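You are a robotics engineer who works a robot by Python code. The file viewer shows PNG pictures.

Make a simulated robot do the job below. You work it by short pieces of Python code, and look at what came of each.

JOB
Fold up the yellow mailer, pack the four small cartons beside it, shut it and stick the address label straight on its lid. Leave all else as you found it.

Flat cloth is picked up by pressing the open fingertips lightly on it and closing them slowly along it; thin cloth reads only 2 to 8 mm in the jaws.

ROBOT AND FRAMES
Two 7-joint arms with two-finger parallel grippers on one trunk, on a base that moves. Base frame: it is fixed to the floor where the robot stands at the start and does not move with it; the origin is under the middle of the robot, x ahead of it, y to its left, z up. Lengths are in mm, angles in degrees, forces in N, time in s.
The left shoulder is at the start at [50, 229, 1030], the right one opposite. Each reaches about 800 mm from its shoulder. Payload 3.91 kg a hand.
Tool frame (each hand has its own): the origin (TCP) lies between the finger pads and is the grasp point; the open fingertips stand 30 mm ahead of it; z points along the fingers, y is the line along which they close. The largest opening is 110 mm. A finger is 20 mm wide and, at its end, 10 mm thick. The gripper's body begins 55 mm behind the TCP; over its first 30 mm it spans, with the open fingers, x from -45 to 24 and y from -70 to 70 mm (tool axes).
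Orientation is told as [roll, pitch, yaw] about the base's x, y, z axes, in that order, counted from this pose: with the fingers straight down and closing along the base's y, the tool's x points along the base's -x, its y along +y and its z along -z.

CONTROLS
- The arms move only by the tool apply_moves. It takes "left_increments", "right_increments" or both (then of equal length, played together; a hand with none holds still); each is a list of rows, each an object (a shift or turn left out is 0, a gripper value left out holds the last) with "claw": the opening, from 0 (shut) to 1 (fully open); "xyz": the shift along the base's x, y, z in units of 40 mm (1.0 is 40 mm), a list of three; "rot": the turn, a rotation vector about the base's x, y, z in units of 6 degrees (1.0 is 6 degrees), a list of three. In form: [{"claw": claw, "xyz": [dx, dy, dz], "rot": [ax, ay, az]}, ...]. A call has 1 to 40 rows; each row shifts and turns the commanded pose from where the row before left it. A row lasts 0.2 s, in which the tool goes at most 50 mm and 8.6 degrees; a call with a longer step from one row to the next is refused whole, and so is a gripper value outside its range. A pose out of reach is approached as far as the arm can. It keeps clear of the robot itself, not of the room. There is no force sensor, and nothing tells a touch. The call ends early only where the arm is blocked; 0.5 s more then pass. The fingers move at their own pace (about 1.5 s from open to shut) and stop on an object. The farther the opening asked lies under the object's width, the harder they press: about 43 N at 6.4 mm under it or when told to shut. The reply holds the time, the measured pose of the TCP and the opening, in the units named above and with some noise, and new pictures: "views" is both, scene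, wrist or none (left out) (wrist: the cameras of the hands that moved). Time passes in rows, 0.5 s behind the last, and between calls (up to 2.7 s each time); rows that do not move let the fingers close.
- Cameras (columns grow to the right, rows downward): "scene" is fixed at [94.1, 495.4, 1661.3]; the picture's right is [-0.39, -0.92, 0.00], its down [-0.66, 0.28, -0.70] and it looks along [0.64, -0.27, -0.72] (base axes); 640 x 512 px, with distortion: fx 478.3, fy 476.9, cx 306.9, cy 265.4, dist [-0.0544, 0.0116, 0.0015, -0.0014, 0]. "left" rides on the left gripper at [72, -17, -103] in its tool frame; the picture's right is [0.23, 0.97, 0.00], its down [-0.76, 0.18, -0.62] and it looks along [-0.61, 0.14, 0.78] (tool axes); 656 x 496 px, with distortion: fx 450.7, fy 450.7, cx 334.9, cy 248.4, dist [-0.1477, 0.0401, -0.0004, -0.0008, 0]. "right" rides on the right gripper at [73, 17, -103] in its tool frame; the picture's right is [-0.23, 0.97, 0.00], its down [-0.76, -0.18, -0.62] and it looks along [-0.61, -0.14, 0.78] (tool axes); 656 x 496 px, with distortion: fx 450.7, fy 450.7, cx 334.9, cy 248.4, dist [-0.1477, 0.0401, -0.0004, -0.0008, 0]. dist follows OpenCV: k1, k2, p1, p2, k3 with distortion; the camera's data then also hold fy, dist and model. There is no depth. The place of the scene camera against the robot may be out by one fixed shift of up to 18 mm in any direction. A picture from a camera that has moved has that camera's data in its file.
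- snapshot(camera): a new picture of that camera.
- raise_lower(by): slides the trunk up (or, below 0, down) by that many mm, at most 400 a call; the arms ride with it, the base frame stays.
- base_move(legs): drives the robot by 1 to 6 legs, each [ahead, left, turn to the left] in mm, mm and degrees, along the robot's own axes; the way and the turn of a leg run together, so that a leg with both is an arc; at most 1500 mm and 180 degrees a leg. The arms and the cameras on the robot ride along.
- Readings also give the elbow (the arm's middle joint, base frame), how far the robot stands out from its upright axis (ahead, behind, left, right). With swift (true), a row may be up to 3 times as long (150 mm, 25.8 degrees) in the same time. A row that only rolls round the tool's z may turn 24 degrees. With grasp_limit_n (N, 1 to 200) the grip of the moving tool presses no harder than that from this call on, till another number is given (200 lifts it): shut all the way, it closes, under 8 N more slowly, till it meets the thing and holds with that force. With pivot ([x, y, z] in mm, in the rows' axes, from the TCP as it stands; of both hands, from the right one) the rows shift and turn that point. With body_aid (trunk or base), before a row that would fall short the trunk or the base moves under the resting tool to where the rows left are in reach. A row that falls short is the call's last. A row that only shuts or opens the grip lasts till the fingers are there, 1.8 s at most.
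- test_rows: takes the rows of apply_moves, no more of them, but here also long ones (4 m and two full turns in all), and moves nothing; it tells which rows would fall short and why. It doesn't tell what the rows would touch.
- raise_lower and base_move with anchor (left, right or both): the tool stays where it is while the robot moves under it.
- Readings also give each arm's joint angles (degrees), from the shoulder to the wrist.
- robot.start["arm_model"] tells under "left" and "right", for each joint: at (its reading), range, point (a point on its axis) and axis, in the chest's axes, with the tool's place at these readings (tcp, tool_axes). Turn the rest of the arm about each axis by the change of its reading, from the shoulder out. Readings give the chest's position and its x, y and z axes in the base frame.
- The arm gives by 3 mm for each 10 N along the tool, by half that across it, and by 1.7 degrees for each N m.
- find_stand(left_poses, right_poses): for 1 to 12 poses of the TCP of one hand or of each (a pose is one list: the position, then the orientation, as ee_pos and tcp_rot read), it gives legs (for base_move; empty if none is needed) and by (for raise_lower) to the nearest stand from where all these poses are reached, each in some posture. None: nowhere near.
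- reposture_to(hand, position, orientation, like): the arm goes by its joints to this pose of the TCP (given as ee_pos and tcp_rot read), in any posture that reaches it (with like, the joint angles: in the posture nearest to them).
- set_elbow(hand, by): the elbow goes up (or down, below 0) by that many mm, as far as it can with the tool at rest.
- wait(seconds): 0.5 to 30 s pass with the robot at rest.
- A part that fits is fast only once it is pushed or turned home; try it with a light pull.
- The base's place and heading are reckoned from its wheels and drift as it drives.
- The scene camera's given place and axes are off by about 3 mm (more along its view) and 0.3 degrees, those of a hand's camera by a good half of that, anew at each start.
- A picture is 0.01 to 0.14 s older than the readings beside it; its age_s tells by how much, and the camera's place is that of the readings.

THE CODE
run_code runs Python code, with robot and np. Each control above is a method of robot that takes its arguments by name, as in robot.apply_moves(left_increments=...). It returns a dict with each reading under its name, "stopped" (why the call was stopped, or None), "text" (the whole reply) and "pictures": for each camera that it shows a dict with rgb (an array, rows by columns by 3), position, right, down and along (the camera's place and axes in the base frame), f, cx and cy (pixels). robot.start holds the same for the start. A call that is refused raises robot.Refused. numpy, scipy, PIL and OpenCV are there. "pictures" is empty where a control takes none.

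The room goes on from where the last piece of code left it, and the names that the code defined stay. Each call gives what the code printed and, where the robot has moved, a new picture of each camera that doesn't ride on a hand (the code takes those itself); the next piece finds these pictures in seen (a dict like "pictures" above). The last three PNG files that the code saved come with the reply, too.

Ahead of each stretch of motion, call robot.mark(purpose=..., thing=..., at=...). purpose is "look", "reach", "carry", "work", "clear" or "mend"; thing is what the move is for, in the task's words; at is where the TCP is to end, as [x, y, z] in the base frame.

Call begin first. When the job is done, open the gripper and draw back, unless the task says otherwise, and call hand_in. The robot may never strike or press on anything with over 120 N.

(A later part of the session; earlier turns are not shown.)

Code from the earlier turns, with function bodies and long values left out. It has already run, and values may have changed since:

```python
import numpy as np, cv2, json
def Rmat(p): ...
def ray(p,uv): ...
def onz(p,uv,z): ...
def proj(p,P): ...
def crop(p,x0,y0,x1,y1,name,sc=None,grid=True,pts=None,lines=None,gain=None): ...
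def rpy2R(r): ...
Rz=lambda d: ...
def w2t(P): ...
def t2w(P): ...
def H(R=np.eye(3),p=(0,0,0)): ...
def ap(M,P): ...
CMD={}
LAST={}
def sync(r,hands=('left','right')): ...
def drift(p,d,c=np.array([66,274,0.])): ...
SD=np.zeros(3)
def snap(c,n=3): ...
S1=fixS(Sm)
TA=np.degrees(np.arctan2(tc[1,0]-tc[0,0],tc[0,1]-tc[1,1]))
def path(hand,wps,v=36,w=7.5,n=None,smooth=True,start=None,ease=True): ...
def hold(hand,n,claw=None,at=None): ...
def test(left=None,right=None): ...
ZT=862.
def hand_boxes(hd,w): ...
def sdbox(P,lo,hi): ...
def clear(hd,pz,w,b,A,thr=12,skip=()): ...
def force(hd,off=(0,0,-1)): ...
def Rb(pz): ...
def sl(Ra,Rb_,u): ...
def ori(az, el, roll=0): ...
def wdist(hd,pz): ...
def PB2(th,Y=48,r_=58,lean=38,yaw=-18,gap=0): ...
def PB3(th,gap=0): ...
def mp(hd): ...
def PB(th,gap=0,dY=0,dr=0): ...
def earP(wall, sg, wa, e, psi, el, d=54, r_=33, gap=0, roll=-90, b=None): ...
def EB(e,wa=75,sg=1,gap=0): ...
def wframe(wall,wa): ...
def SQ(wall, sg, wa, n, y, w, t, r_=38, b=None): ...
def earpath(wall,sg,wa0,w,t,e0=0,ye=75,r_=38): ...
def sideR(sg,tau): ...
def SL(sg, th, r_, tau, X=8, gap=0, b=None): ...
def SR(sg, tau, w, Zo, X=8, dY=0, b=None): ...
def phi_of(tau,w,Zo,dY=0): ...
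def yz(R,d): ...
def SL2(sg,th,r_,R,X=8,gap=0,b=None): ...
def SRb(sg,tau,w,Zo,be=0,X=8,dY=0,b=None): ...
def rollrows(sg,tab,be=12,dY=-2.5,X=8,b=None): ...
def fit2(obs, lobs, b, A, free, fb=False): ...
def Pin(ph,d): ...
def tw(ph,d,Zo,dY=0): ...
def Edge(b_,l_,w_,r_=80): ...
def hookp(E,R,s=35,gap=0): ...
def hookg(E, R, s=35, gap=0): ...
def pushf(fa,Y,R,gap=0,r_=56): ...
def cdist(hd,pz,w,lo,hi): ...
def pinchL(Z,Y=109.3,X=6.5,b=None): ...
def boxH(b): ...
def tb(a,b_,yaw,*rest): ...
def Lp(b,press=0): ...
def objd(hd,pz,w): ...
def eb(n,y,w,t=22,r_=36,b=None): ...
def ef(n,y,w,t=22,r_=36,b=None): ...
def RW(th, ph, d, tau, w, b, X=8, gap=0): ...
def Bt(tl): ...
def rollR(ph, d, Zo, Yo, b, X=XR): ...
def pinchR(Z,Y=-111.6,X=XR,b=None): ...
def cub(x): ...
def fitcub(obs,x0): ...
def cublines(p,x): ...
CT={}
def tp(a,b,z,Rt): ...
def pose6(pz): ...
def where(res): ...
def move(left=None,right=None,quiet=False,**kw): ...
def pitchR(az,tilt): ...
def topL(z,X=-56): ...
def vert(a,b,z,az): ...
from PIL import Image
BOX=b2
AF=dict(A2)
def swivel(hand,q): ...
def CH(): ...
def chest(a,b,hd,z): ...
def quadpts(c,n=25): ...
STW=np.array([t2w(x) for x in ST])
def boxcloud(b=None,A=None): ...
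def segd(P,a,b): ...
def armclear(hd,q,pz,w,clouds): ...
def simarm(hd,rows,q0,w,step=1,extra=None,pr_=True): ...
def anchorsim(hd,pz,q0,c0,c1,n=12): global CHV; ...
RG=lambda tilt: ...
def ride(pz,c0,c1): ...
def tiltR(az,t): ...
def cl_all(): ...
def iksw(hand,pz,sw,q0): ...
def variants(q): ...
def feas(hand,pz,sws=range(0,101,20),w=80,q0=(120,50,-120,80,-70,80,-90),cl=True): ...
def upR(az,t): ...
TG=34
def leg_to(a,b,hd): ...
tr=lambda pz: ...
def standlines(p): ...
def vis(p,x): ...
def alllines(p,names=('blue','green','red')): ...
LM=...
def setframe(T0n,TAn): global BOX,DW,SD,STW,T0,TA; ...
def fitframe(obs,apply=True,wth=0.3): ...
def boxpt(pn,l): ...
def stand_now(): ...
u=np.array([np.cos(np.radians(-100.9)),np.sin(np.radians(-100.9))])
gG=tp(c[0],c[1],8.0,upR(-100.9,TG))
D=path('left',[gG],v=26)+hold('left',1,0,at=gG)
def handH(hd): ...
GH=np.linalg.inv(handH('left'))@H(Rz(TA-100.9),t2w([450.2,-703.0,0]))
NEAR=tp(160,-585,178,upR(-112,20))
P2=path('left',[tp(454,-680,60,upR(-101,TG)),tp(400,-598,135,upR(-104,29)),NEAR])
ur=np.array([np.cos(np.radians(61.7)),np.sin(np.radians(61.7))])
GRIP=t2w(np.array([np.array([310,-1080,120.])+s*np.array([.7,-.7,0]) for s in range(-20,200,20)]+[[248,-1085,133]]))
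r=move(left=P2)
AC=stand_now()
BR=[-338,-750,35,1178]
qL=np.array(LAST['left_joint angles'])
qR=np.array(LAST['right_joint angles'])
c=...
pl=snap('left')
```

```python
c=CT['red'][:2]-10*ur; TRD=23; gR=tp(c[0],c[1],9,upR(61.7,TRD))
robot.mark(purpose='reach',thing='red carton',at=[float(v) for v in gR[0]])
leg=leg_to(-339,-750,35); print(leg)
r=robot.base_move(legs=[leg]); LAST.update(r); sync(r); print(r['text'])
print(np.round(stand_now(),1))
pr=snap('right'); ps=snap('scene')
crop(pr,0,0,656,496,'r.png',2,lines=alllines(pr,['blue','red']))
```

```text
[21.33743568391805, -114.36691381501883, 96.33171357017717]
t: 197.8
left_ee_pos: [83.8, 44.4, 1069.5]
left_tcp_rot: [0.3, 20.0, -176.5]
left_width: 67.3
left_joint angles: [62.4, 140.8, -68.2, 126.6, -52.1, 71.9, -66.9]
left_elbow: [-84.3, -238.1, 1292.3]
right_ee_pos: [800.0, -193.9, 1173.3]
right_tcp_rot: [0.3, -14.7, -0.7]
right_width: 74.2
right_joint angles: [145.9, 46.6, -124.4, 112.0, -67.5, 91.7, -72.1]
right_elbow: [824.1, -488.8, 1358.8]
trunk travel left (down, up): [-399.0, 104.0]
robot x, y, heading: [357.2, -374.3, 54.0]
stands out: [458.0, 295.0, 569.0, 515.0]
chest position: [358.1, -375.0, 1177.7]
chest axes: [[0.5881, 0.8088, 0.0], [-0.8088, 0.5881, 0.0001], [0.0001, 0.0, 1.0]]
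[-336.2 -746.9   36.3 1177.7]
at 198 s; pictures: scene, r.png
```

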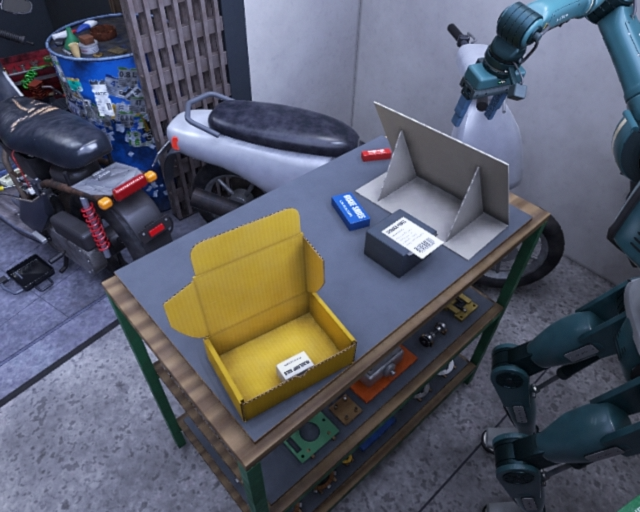

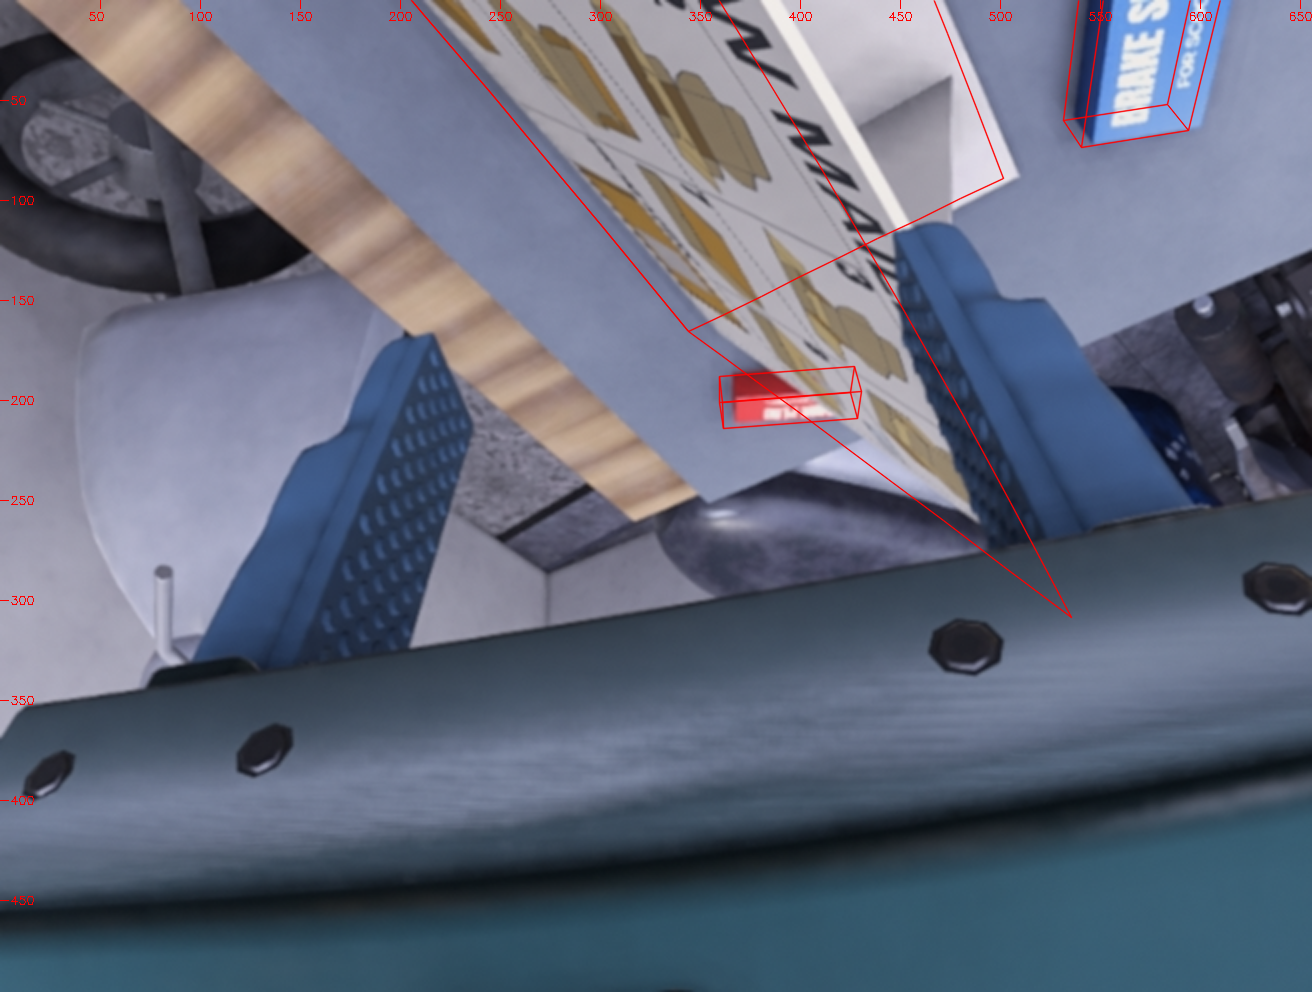

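```python
cb=cub(CT['blue'])
obs=[(pr,(509.5,88.5),LM['st_fl']),(pr,(476,37),LM['gus2']),(pr,(546.5,71),w2t(cb((1,-1,1)))),(pr,(599,63),w2t(cb((1,1,1)))),(pr,(537.5,58),w2t(cb((1,-1,0))))]
fitframe(obs)
print(np.round(stand_now(),1))
print('corner',w2t(onz(pr,(354,251),ZT)).round(1),'red',[w2t(onz(pr,uv,ZT+z)).round(1).tolist() for uv,z in [((366,187),0),((366.5,200),22),((367.5,212.5),22)]],[w2t(cub(CT['red'])(s)).round(1).tolist() for s in [(1,-1,0),(1,1,1)]])
S1d=drift(S1,SD)
print('top edge', [w2t(onz(pr,uv,ZT+243)).round(1).tolist() for uv in [(386,0),(450,114)]])
crop(pr,200,0,500,280,'r.png',4)
c=CT['red'][:2]-10*ur; gR=tp(c[0],c[1],9,upR(61.7,TRD))
MID=tp(365,-875,185,upR(68,15))
PRE=[gR[0]-80*gR[1][:,2],gR[1]]
P1=path('right',[tp(250,-800,275,upR(105,-4)),tp(385,-870,170,upR(66,18)),PRE]); P1[2][2]=50
qR=simarm('right',P1+path('right',[gR],start=PRE),LAST['right_joint angles'],50,2)
test(right=P1+path('right',[gR],start=PRE))
```

```text
shift(table) [1.7 5.7] rot 0.03 res [ 0.2 -2.6 -0.4  0.7 -0.2  0.8  0.6  0.5 -0.3  0.4  0. ]
SD [ 9.18  5.7  -0.97]
[-337.9 -752.2   36.3 1177.7]
corner [[ 535.3 -898.1    0. ]] red [[[428.1, -820.8, 0.0]], [[427.2, -822.2, 22.0]], [[448.1, -832.0, 22.0]]] [[426.3, -822.7, 0.0], [447.4, -834.1, 22.0]]
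top edge [[[122.8, -678.9, 243.0]], [[179.1, -677.3, 243.0]]]
0 [ 151. -721.  282.] [ 146.   47. -125.  111.  -67.   92.  -70.] 0.0 sw 66 d 377 {'stand': (35, 'tip+'), 'disp': (227, 'tip+'), 'box': (412, 'body')}
2 [ 173. -742.  281.] [ 147.   50. -128.  107.  -66.   94.  -62.] 0.0 sw 68 d 395 {'stand': (45, 'tip+'), 'disp': (237, 'tip+'), 'box': (417, 'cam')}
4 [ 199. -763.  279.] [ 147.   52. -131.  102.  -66.   95.  -55.] 0.0 sw 70 d 416 {'stand': (64, 'tip+'), 'disp': (251, 'tip+'), 'box': (420, 'cam')}
6 [ 230. -786.  277.] [ 146.   54. -134.   95.  -65.   96.  -49.] 0.0 sw 71 d 443 {'stand': (88, 'tip+'), 'disp': (272, 'tip+'), 'box': (439, 'cam')}
8 [ 264. -808.  271.] [ 145.   57. -136.   87.  -65.   95.  -44.] 0.0 sw 73 d 468 {'stand': (111, 'tip+'), 'disp': (292, 'tip-'), 'box': (478, 'cam')}
10 [ 312. -836.  243.] [ 143.   62. -138.   81.  -66.   89.  -41.] 0.0 sw 76 d 490 {'stand': (125, 'tip-'), 'disp': (299, 'tip-'), 'box': (528, 'cam')}
12 [ 360. -861.  200.] [ 137.   66. -139.   73.  -65.   79.  -39.] 0.0 sw 76 d 513 {'stand': (120, 'tip-'), 'disp': (310, 'tip-'), 'box': (583, 'cam')}
14 [ 399. -868.  150.] [ 127.   67. -138.   67.  -60.   68.  -39.] 0.0 sw 71 d 531 {'stand': (98, 'tip-'), 'disp': (316, 'tip-'), 'box': (618, 'body')}
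16 [ 431. -836.   95.] [ 112.   60. -134.   57.  -51.   58.  -42.] 0.0 sw 62 d 554 {'stand': (46, 'tip-'), 'disp': (302, 'tip-'), 'box': (599, 'body')}
18 [ 440. -822.   69.] [ 106.   57. -133.   53.  -48.   55.  -44.] 0.0 sw 59 d 563 {'stand': (32, 'tip-'), 'disp': (292, 'body'), 'box': (591, 'body')}
20 [ 450. -804.   20.] [  95.   51. -129.   45.  -43.   52.  -48.] 0.0 sw 55 d 579 {'stand': (19, 'fin-'), 'disp': (275, 'body'), 'box': (578, 'body')}
21 [ 452. -800.    9.] [  93.   50. -128.   42.  -42.   52.  -49.] 0.0 sw 55 d 583 {'stand': (17, 'body'), 'disp': (273, 'body'), 'box': (575, 'body')}
min {'stand': (17, 'body', 21), 'disp': (227, 'tip+', 0), 'box': (412, 'body', 0)} maxerr 0.0
22 rows: every row is in reach
at 198 s; pictures: scene, r.png
```

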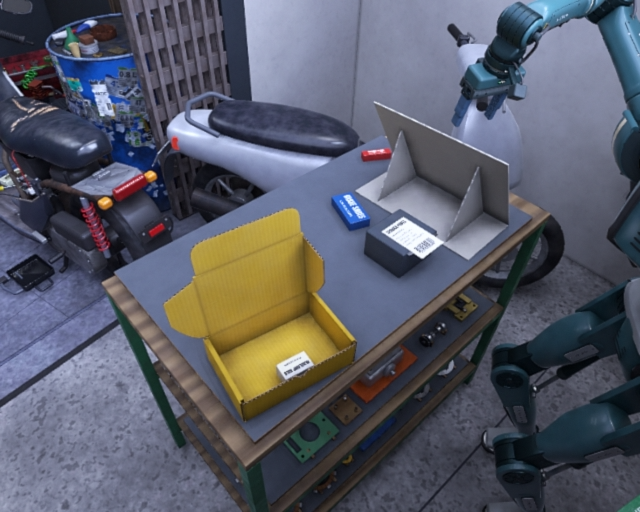

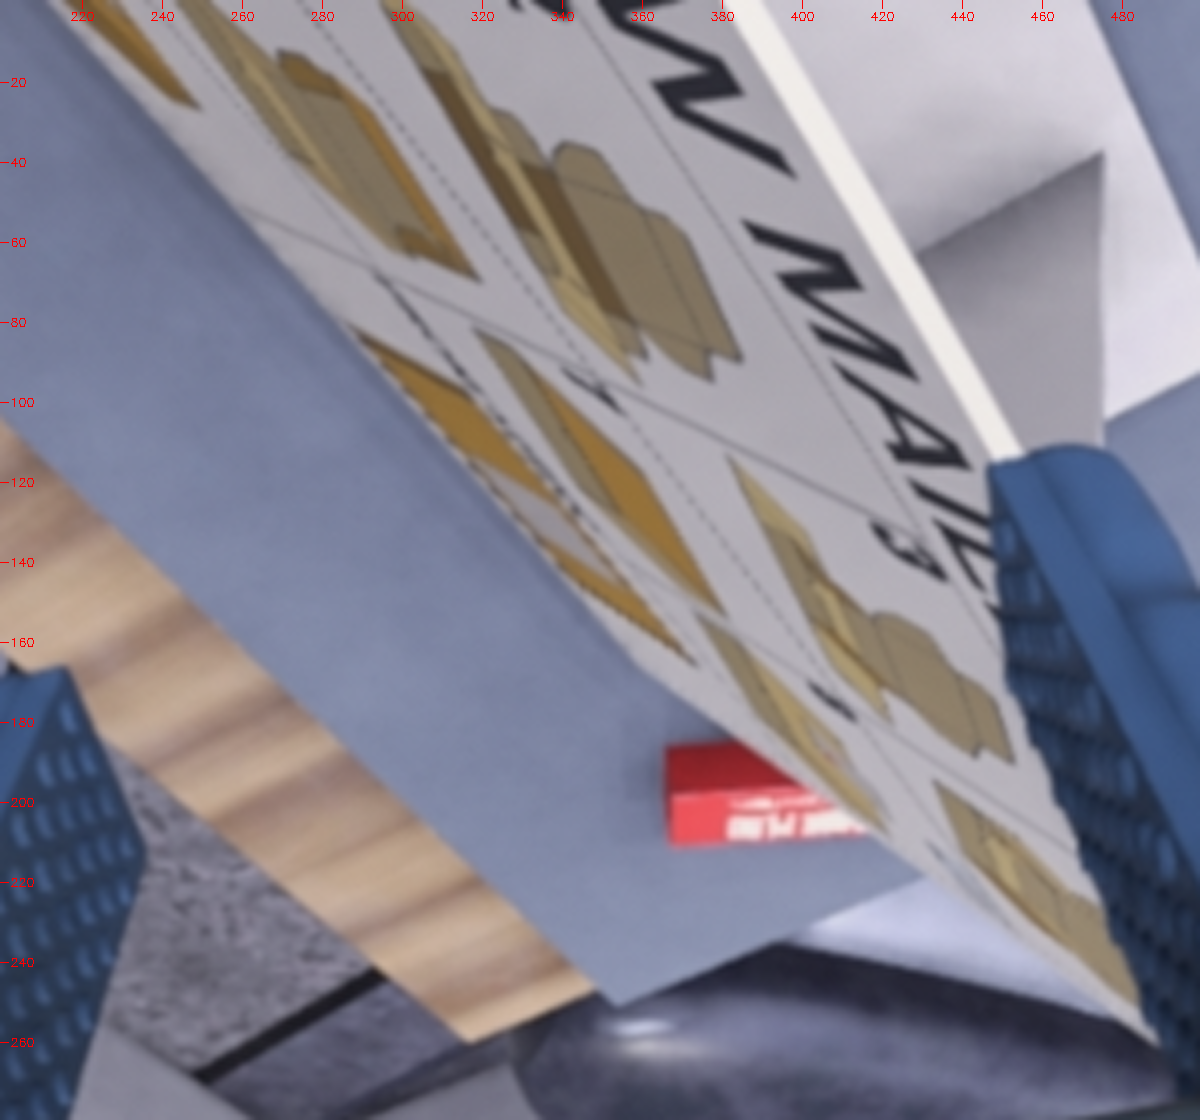

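```python
def rect_plate(p,name,sc=3.2):
    o=np.array([22,-822,0.]); ex=np.array([1,0.02,0]); ex/=np.linalg.norm(ex); ey=np.array([-2.8,140,243.]); L=np.linalg.norm(ey); ey/=L
    U,V=np.meshgrid(np.arange(-10,380,1/sc),np.arange(L+10,-10,-1/sc))
    P=t2w((o+U[...,None]*ex+V[...,None]*ey).reshape(-1,3)); c=(P-p['position'])@Rmat(p).T; ok=(c[:,2]>20)&(np.hypot(c[:,0],c[:,1])<1.15*c[:,2])
    uv=proj(p,P); uv[~ok]=-9; uv=uv.reshape(U.shape+(2,)).astype(np.float32)
    Image.fromarray(cv2.remap(np.ascontiguousarray(p['rgb']),uv[...,0],uv[...,1],cv2.INTER_CUBIC)).save(name)
pr=snap('right',8)
rect_plate(pr,'plate.png')
```

```text
at 198 s; pictures: plate.png
```

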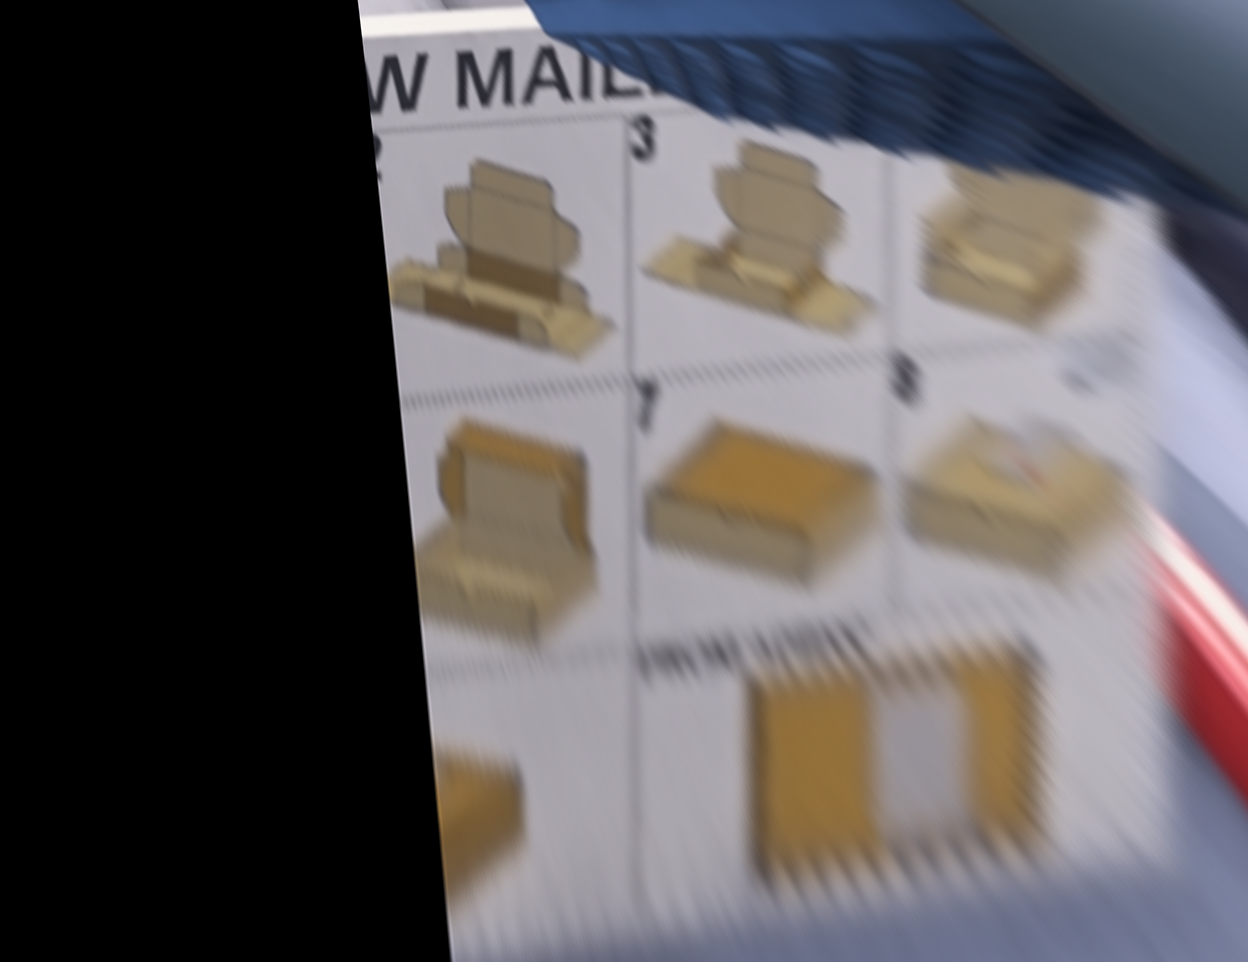

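```python
def camat(p,hd,pz):
    M=H(pz[1],pz[0])@np.linalg.inv(handH(hd)); q=dict(p); q['position']=ap(M,np.array(p['position'],float))
    for k in ('right','down','along'): q[k]=M[:3,:3]@np.array(p[k],float)
    return q
o=np.array([22,-822,0.]); ex=np.array([1,0.02,0]); ey=np.array([-2.8,140,243.]); ey/=np.linalg.norm(ey)
pan=t2w(np.array([o+u_*ex+v_*ey for u_,v_ in [(222,15),(320,15),(320,92),(222,85),(310,150)]]))
for i,pz in enumerate(P1):
    if i<8: continue
    q=camat(pr,'right',pz); print(i,w2t(pz[0]+30*pz[1][:,2]).round(),proj(q,pan).round().astype(int).tolist(),proj(q,np.array([cub(CT['red'])(s) for s in [(1,1,1),(-1,-1,1)]])).round().astype(int).tolist())
```

```text
8 [ 264. -808.  271.] [[303, 13], [424, 4], [444, -38], [293, -23], [449, -86]] [[548, 37], [594, -79]]
9 [ 287. -822.  260.] [[273, 28], [395, 3], [401, -48], [250, -11], [389, -104]] [[531, 21], [560, -107]]
10 [ 312. -836.  243.] [[239, 49], [360, 9], [349, -50], [201, 10], [314, -112]] [[506, 8], [517, -130]]
11 [ 337. -850.  223.] [[205, 78], [322, 21], [289, -41], [151, 41], [230, -105]] [[475, 1], [465, -144]]
12 [ 360. -861.  200.] [[173, 116], [283, 44], [229, -18], [104, 83], [145, -79]] [[440, 1], [408, -146]]
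13 [ 380. -869.  177.] [[150, 160], [251, 75], [176, 18], [69, 135], [69, -34]] [[407, 11], [354, -135]]
14 [ 399. -868.  150.] [[124, 205], [222, 112], [129, 58], [31, 185], [1, 13]] [[382, 34], [316, -115]]
15 [ 416. -854.  122.] [[105, 257], [204, 160], [95, 115], [1, 246], [-56, 79]] [[372, 76], [296, -82]]
16 [ 431. -836.   95.] [[91, 316], [191, 216], [66, 183], [-25, 316], [-113, 161]] [[370, 126], [283, -44]]
17 [ 437. -827.   83.] [[86, 343], [187, 243], [53, 217], [-36, 349], [-142, 203]] [[372, 151], [279, -26]]
at 198 s; pictures: none, as the robot has not moved
```

```python
STOP=tp(395,-869,158,upR(65.5,19))
P1=path('right',[tp(250,-800,275,upR(105,-4)),STOP]); P1[2][2]=48
qR=simarm('right',P1,LAST['right_joint angles'],60,20)
r=move(right=P1)
pr=snap('right',8)
crop(pr,0,0,656,496,'r.png',2,lines=alllines(pr,['red']))
rect_plate(pr,'plate.png')
```

```text
0 [ 150. -721.  282.] [ 146.   47. -125.  111.  -67.   92.  -70.] 0.0 sw 66 d 377 {'stand': (35, 'tip+'), 'disp': (225, 'tip+'), 'box': (412, 'body')}
15 [ 395. -869.  158.] [ 128.   67. -138.   67.  -61.   70.  -39.] 0.0 sw 72 d 530 {'stand': (102, 'tip-'), 'disp': (313, 'tip-'), 'box': (618, 'cam')}
min {'stand': (35, 'tip+', 0), 'disp': (225, 'tip+', 0), 'box': (412, 'body', 0)} maxerr 0.0
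t 201.4 stopped None
left [  83.6   44.2 1069.4] [   0.3   20.  -176.5] w 67.3 err [-0.2 -0.2 -0.1] [0. 0. 0.] q [ 62. 141. -68. 126. -52.  72. -67.] elb [ -84. -238. 1292.]
right [1092.  -271.7 1047.2] [ -0.2  19.  -96.9] w 48.1 err [ 1.25  1.9  -1.17] [0.02 0.19 0.  ] q [ 118.   70. -121.   67.  -68.   74.  -36.] elb [ 871. -544. 1226.]
at 201 s; pictures: scene, r.png, plate.png
```

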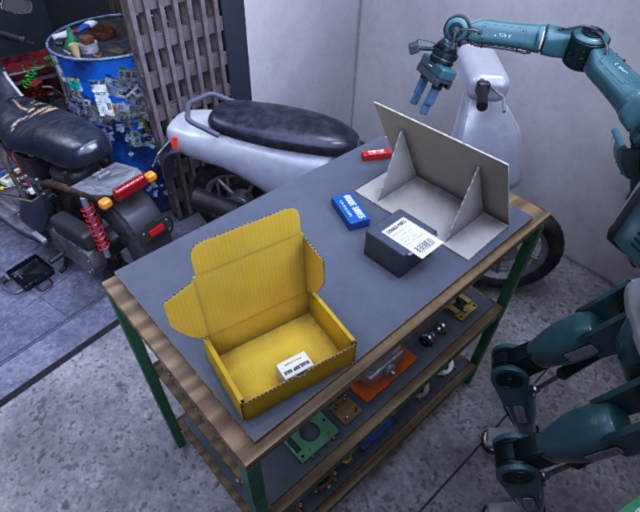

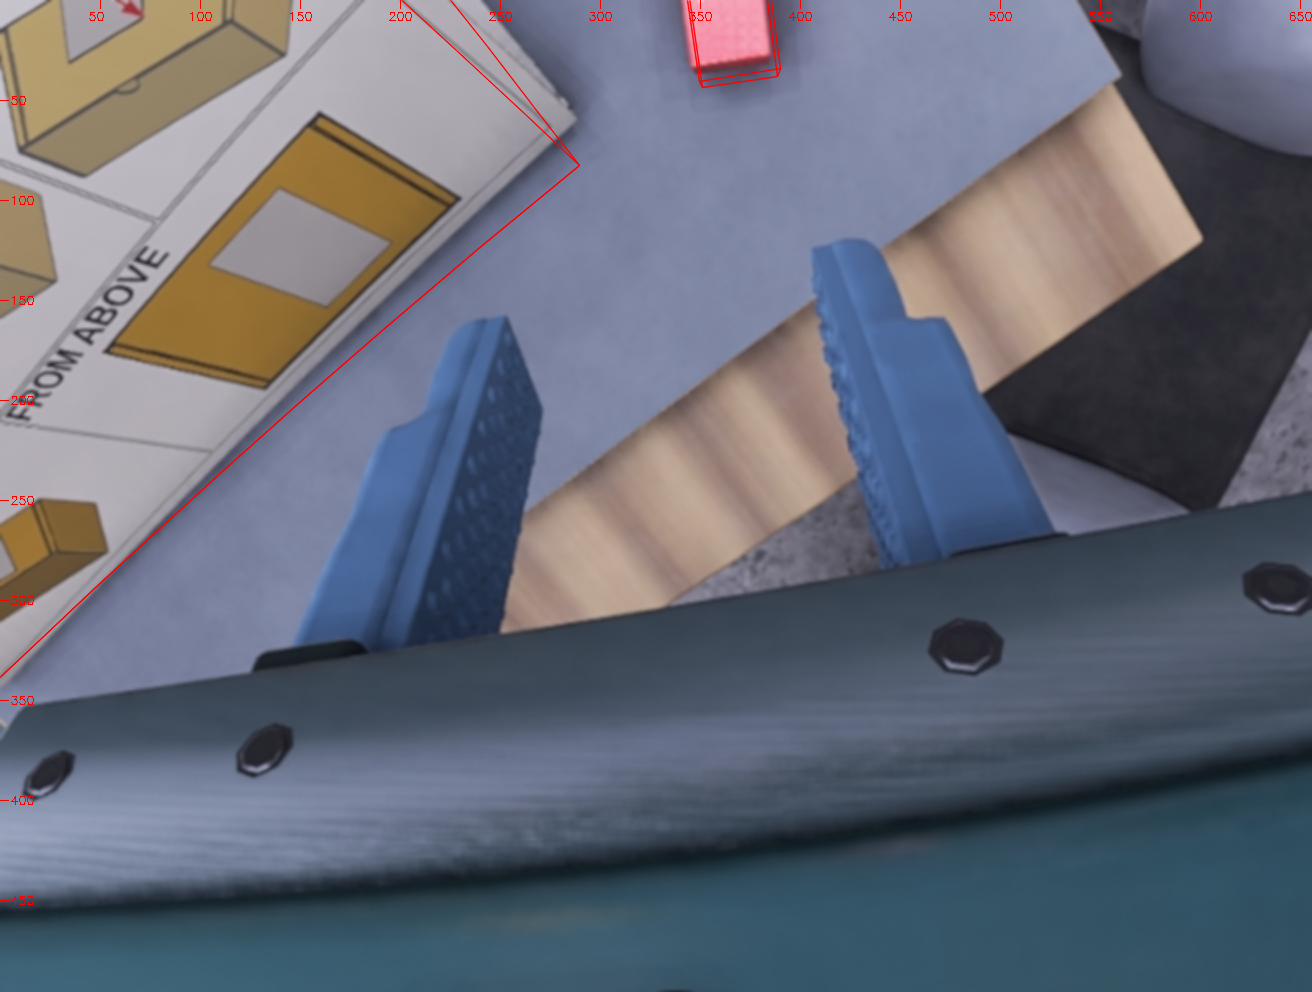

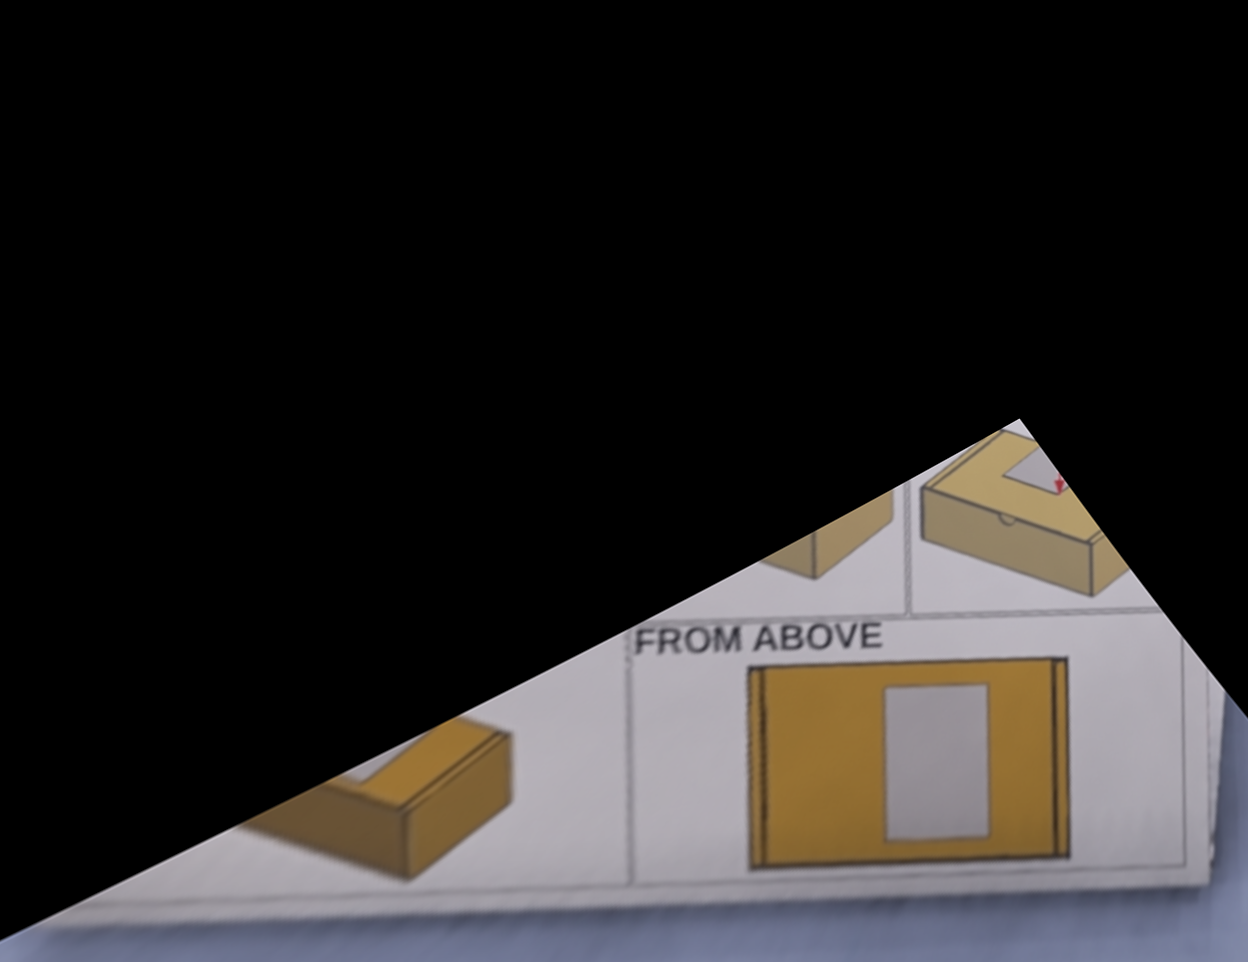

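```python
crop(pr,230,0,420,90,'r.png',6,lines=alllines(pr,['red']))
for uv,z in [((346,33.5),22),((385.5,27),22),((341.5,0),22),((380.5,0),22),((288,60),0),((283,50),2)]: print(uv,w2t(onz(pr,uv,ZT+z)).round(1))
# far edge of the plate: ray through its outline meets the plate's plane
nrm=Rz(TA)@np.cross(ex,ey); p0=t2w([385,-812,0])
for uv in [(288,60),(265,30),(240,0)]:
    d=ray(pr,uv)[0]; oo=np.array(pr['position']); X=oo+d*((p0-oo)@nrm)/(d@nrm); print(w2t(X).round(1))
```

```text
(346, 33.5) [[ 426.9 -818.5   22. ]]
(385.5, 27) [[ 447.6 -829.5   22. ]]
(341.5, 0) [[ 436.2 -801.8   22. ]]
(380.5, 0) [[ 454.2 -815.5   22. ]]
(288, 60) [[ 387.6 -806.     0. ]]
(283, 50) [[ 389.1 -799.4    2. ]]
[ 388.5 -807.2    8.1]
[ 391.5 -790.4   37.2]
[ 393.3 -776.2   61.7]
at 201 s; pictures: r.png
```

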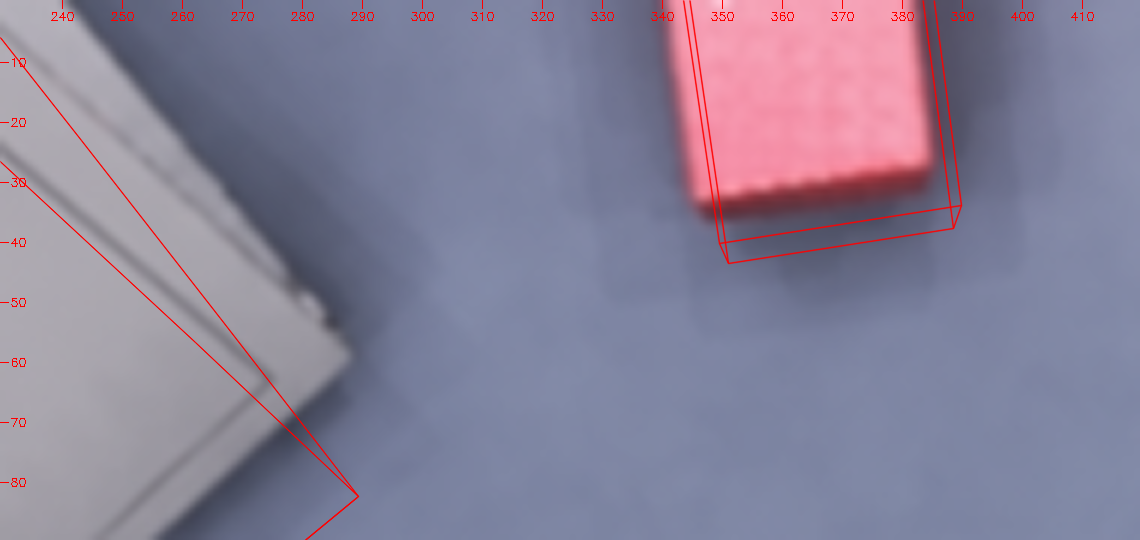

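```python
p0=t2w([388,-806.5,0])
for uv in [(288,60),(265,30),(240,0)]:
    d=ray(pr,uv)[0]; oo=np.array(pr['position']); X=oo+d*((p0-oo)@nrm)/(d@nrm); print(w2t(X).round(1))
PLT=t2w(quadpts([(300,-810,0),(389,-807,0),(387,-671,245),(300,-673,245)],60))
CT['red']=np.array([457.3,-786.6,-118.3,85,24,22])
def bodyclr(pz,w=48):
    Q=ap(np.linalg.inv(H(pz[1],pz[0])),PLT); HB=hand_boxes('right',w); HB['body']=(np.array([-45,-70,-115.]),np.array([24,70,-55.]))
    return sorted((round(float(sdbox(Q,lo,hi).min()),1),k) for k,(lo,hi) in HB.items())[:2]
for off,t in [(10,23),(14,23),(14,21),(18,20),(18,23)]:
    c=CT['red'][:2]-off*ur; g=tp(c[0],c[1],8,upR(61.7,t)); print(off,t,bodyclr(g),round(wdist('right',g)))
TRD=22; c=CT['red'][:2]-13*ur; gR=tp(c[0],c[1],8,upR(61.7,TRD))
D=path('right',[[gR[0]-70*gR[1][:,2],gR[1]],gR],v=30)
print([bodyclr(x)[0] for x in D])
test(right=D)
qR=simarm('right',D,LAST['right_joint angles'],48,20)
```

```text
[ 387.7 -806.1    0.7]
[ 390.7 -788.9   30.4]
[ 392.6 -774.4   55.6]
10 23 [(15.8, 'body'), (19.9, 'fin-')] 584
14 23 [(18.8, 'body'), (18.9, 'fin-')] 582
14 21 [(16.6, 'body'), (19.2, 'fin-')] 585
18 20 [(18.5, 'body'), (18.8, 'fin-')] 585
18 23 [(18.6, 'fin-'), (21.9, 'body')] 580
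[(99.0, 'tip-'), (76.1, 'tip-'), (54.9, 'tip-'), (38.5, 'tip-'), (28.4, 'tip-'), (22.8, 'fin-'), (17.0, 'body')]
7 rows: every row is in reach
0 [ 403. -861.  146.] [ 116.   68. -121.   65.  -67.   72.  -37.] 0.0 sw 79 d 535 {'stand': (91, 'tip-'), 'disp': (313, 'tip-'), 'box': (613, 'body')}
6 [ 451. -798.    8.] [  89.   51. -117.   42.  -53.   55.  -45.] 0.0 sw 64 d 583 {'stand': (15, 'body'), 'disp': (270, 'body'), 'box': (572, 'body')}
min {'stand': (15, 'body', 6), 'disp': (270, 'body', 6), 'box': (572, 'body', 6)} maxerr 0.0
at 201 s; pictures: scene
```

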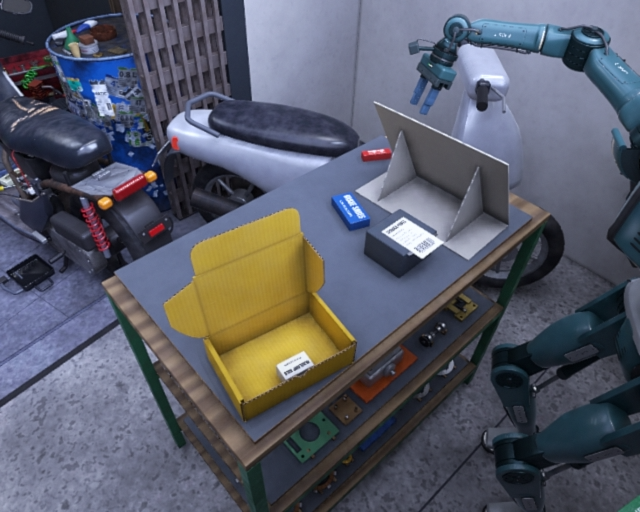

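```python
robot.mark(purpose='reach',thing='red carton',at=[float(v) for v in gR[0]])
D[3][2]=42
r=move(right=D+hold('right',1,0,at=gR),grasp_limit_n=20)
pr=snap('right'); ps=snap('scene')
crop(pr,0,0,656,496,'r.png',2,lines=alllines(pr,['red']))
crop(ps,330,40,560,280,'s.png',4,lines=standlines(ps))
```

```text
t 204.7 stopped None
left [  83.7   44.4 1069.4] [   0.3   20.  -176.5] w 67.3 err [-0.1  0.  -0.1] [0. 0. 0.] q [ 62. 141. -68. 126. -52.  72. -67.] elb [ -84. -238. 1292.]
right [1122.3 -189.5  898.1] [   0.    22.  -100.4] w 23.3 err [0.49 0.81 0.28] [0.   0.   0.24] q [  88.   51. -115.   41.  -54.   55.  -46.] elb [ 882. -436. 1157.]
at 205 s; pictures: scene, r.png, s.png
```

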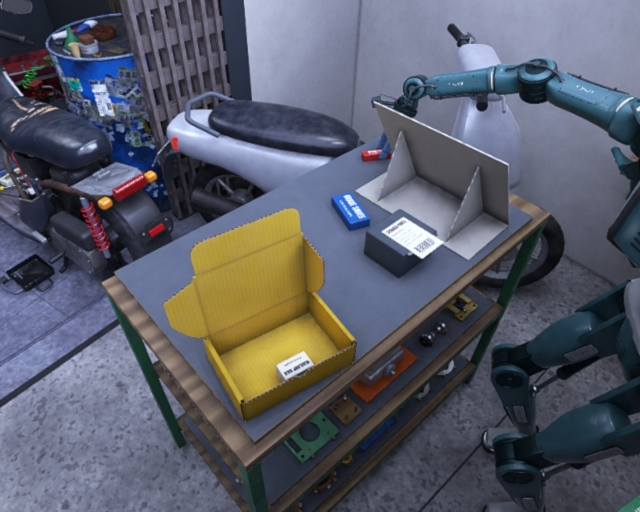

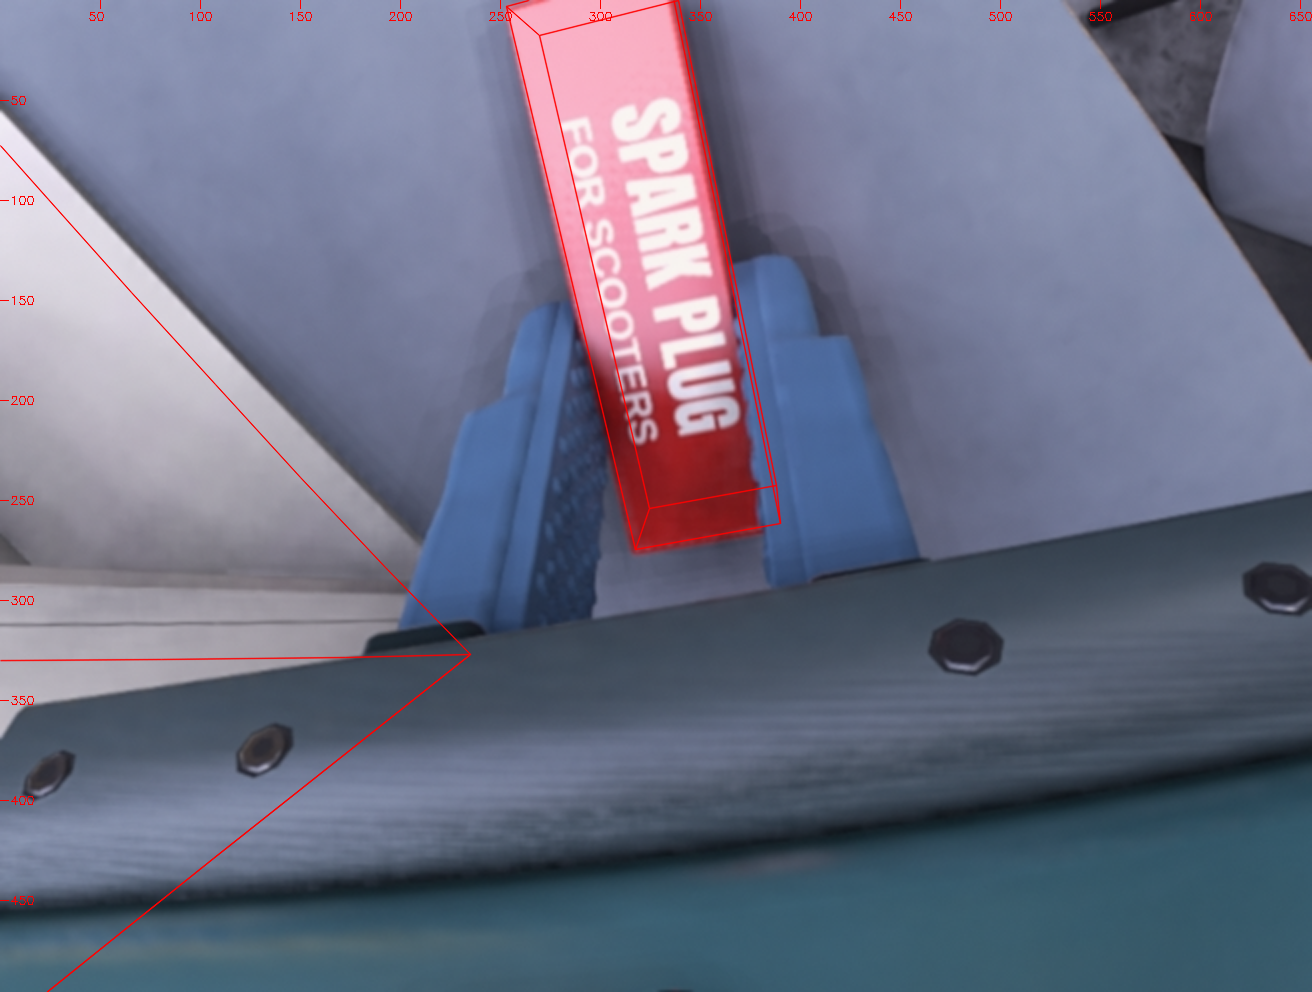

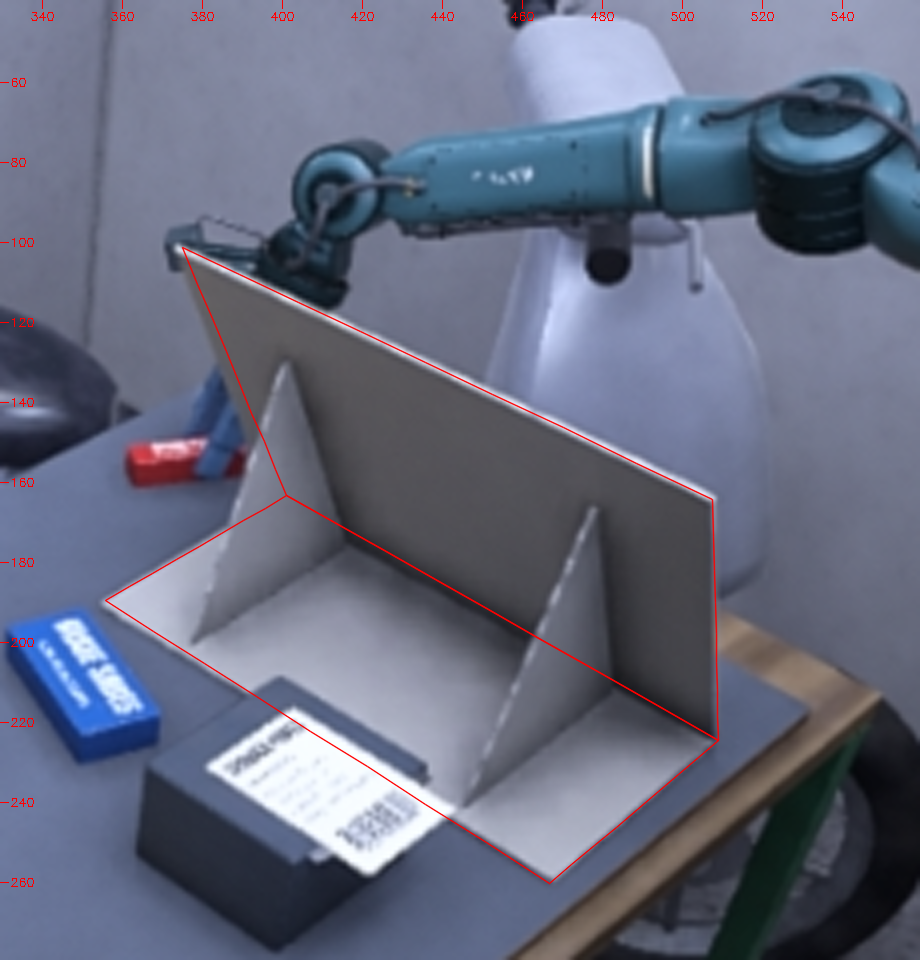

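```python
RH=np.linalg.inv(handH('right'))@H(Rz(TA+61.7),t2w([457.3,-786.6,0]))
AC=stand_now(); A2=[-342,-118,0,1178]
CAR=tp(235,-835,290,upR(52,TRD))
PB=path('right',[[gR[0]-70*gR[1][:,2],gR[1]],tp(385,-868,175,upR(61,TRD)),CAR])
print([bodyclr(x,25)[0][0] for x in PB[:6]])
qR=simarm('right',PB,LAST['right_joint angles'],25,4); test(right=PB)
def place(Hc,X,Y,yaw=0,Z=2.6):
    M=boxH(BOX)@H(Rz(yaw),(X,Y,Z))@np.linalg.inv(Hc); return [M[:3,3],M[:3,:3]]
def inb(pz): return ap(np.linalg.inv(boxH(BOX)),pz[0]+30*pz[1][:,2])
def shift(pz,d): return [pz[0]+boxH(BOX)[:3,:3]@np.array(d,float),pz[1]]
CHV=chest(*A2)
pG=place(GH,43,-12); pR=place(RH,12,-63)
print('green',inb(pG).round(1),clear('left',pG,78,BOX,AF,25)); feas('left',pG,range(30,91,20),cl=False,q0=(120,20,-110,100,-60,70,50))
print('red',inb(pR).round(1),clear('right',pR,34,BOX,AF,25)); feas('right',pR,range(30,91,20),cl=False,q0=(120,20,-110,100,-60,70,50))
LP=tp(70,50,150,upR(-10,34)); print('left wait'); feas('left',LP,range(30,91,20),cl=False,q0=(120,20,-110,100,-60,70,50))
CHV=None
```

```text
[31.1, 43.3, 57.0, 78.7, 103.4, 123.2]
0 [ 449. -804.   27.] [  91.   54. -116.   45.  -56.   56.  -43.] 0.0 sw 66 d 578 {'stand': (28, 'body'), 'disp': (275, 'body'), 'box': (577, 'body')}
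4 [ 403. -861.  147.] [ 114.   71. -117.   69.  -70.   70.  -32.] 0.0 sw 82 d 526 {'stand': (95, 'tip-'), 'disp': (323, 'tip-'), 'box': (612, 'body')}
8 [ 309. -856.  250.] [ 131.   82. -111.   94.  -80.   88.   -7.] 0.0 sw 100 d 446 {'stand': (140, 'tip-'), 'disp': (319, 'tip-'), 'box': (589, 'body')}
11 [ 235. -835.  290.] [ 138.   84. -106.  108.  -79.   96.   11.] 0.0 sw 105 d 389 {'stand': (141, 'tip-'), 'disp': (315, 'tip-'), 'box': (564, 'tip-')}
min {'stand': (28, 'body', 0), 'disp': (275, 'body', 0), 'box': (564, 'tip-', 11)} maxerr 0.0
12 rows: every row is in reach
green [ 47.8 -11.8  12.7] [(3.9, 'tip-', 'base'), (4.1, 'tip+', 'base'), (6.3, 'tip-', 'TABLE'), (6.6, 'tip+', 'TABLE'), (16.5, 'tip-', 'b'), (16.7, 'tip+', 'b'), (22.3, 'cam', 'lid')]
  sw 30 d 412  [117, -12, -142, 103, -119, 39, 124] m5 [117, -12, -142, 103, 61, -39, -56] m5 
  sw 50 d 412  [107, 0, -130, 103, -123, 53, 112] m16 [107, 0, -130, 103, 57, -53, -68] m16 
  sw 70 d 412  [94, 8, -116, 103, -130, 66, 101] m30 [94, 8, -116, 103, 50, -66, -79] m30 
  sw 90 d 412  [79, 13, -101, 103, -138, 77, 90] m25 [79, 13, -101, 103, 42, -77, -90] m35 
red [ -0.1 -63.3  10.9] [(2.5, 'body', 'oR'), (2.9, 'body', 'iR'), (2.9, 'body', 'sR'), (4.2, 'body', 'f'), (4.2, 'tip+', 'base'), (4.2, 'tip-', 'base'), (4.6, 'body', 'efR'), (6.8, 'tip+', 'TABLE'), (6.8, 'tip-', 'TABLE'), (9.2, 'cam', 'wR'), (11.2, 'car+', 'iR'), (11.2, 'car+', 'sR'), (11.8, 'fin+', 'iR'), (11.8, 'fin+', 'sR'), (15.3, 'fin+', 'efR'), (15.8, 'fin+', 'ebR'), (15.9, 'car+', 'efR'), (16.8, 'tip+', 'iR'), (17.7, 'car+', 'oR'), (18.8, 'fin+', 'oR'), (20.3, 'tip+', 'efR'), (20.4, 'tip+', 'ebR'), (23.8, 'tip+', 'oR')]
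  sw 30 d 349  [123, 1, -146, 118, -107, 39, 128] m1 [123, 1, -146, 118, 73, -39, -52] m1 
  sw 50 d 349  [112, 14, -134, 118, -112, 56, 120] m13 [112, 14, -134, 118, 68, -56, -60] m13 
  sw 70 d 349  [98, 24, -118, 118, -118, 71, 112] m26 [98, 24, -118, 118, 62, -71, -68] m26 
  sw 90 d 349  [80, 29, -99, 118, -126, 86, 102] m26 [80, 29, -99, 118, 54, -86, -78] m26 
left wait
  sw 30 d 244  
  sw 50 d 244  [144, 40, -145, 140, -115, 47, 93] m1 [144, 40, -145, 140, 65, -47, -87] m1 [-36, 140, 35, 140, -115, 47, 93] m3 [-36, 140, 35, 140, 65, -47, -87] m3 
  sw 70 d 244  [125, 53, -123, 140, -116, 64, 83] m3 [125, 53, -123, 140, 64, -64, -97] m3 [-55, 127, 57, 140, -116, 64, 83] m3 [-55, 127, 57, 140, 64, -64, -97] m3 
  sw 90 d 244  [93, 59, -89, 140, -119, 81, 74] m3 [93, 59, -89, 140, 61, -81, -106] m3
at 205 s; pictures: scene
```

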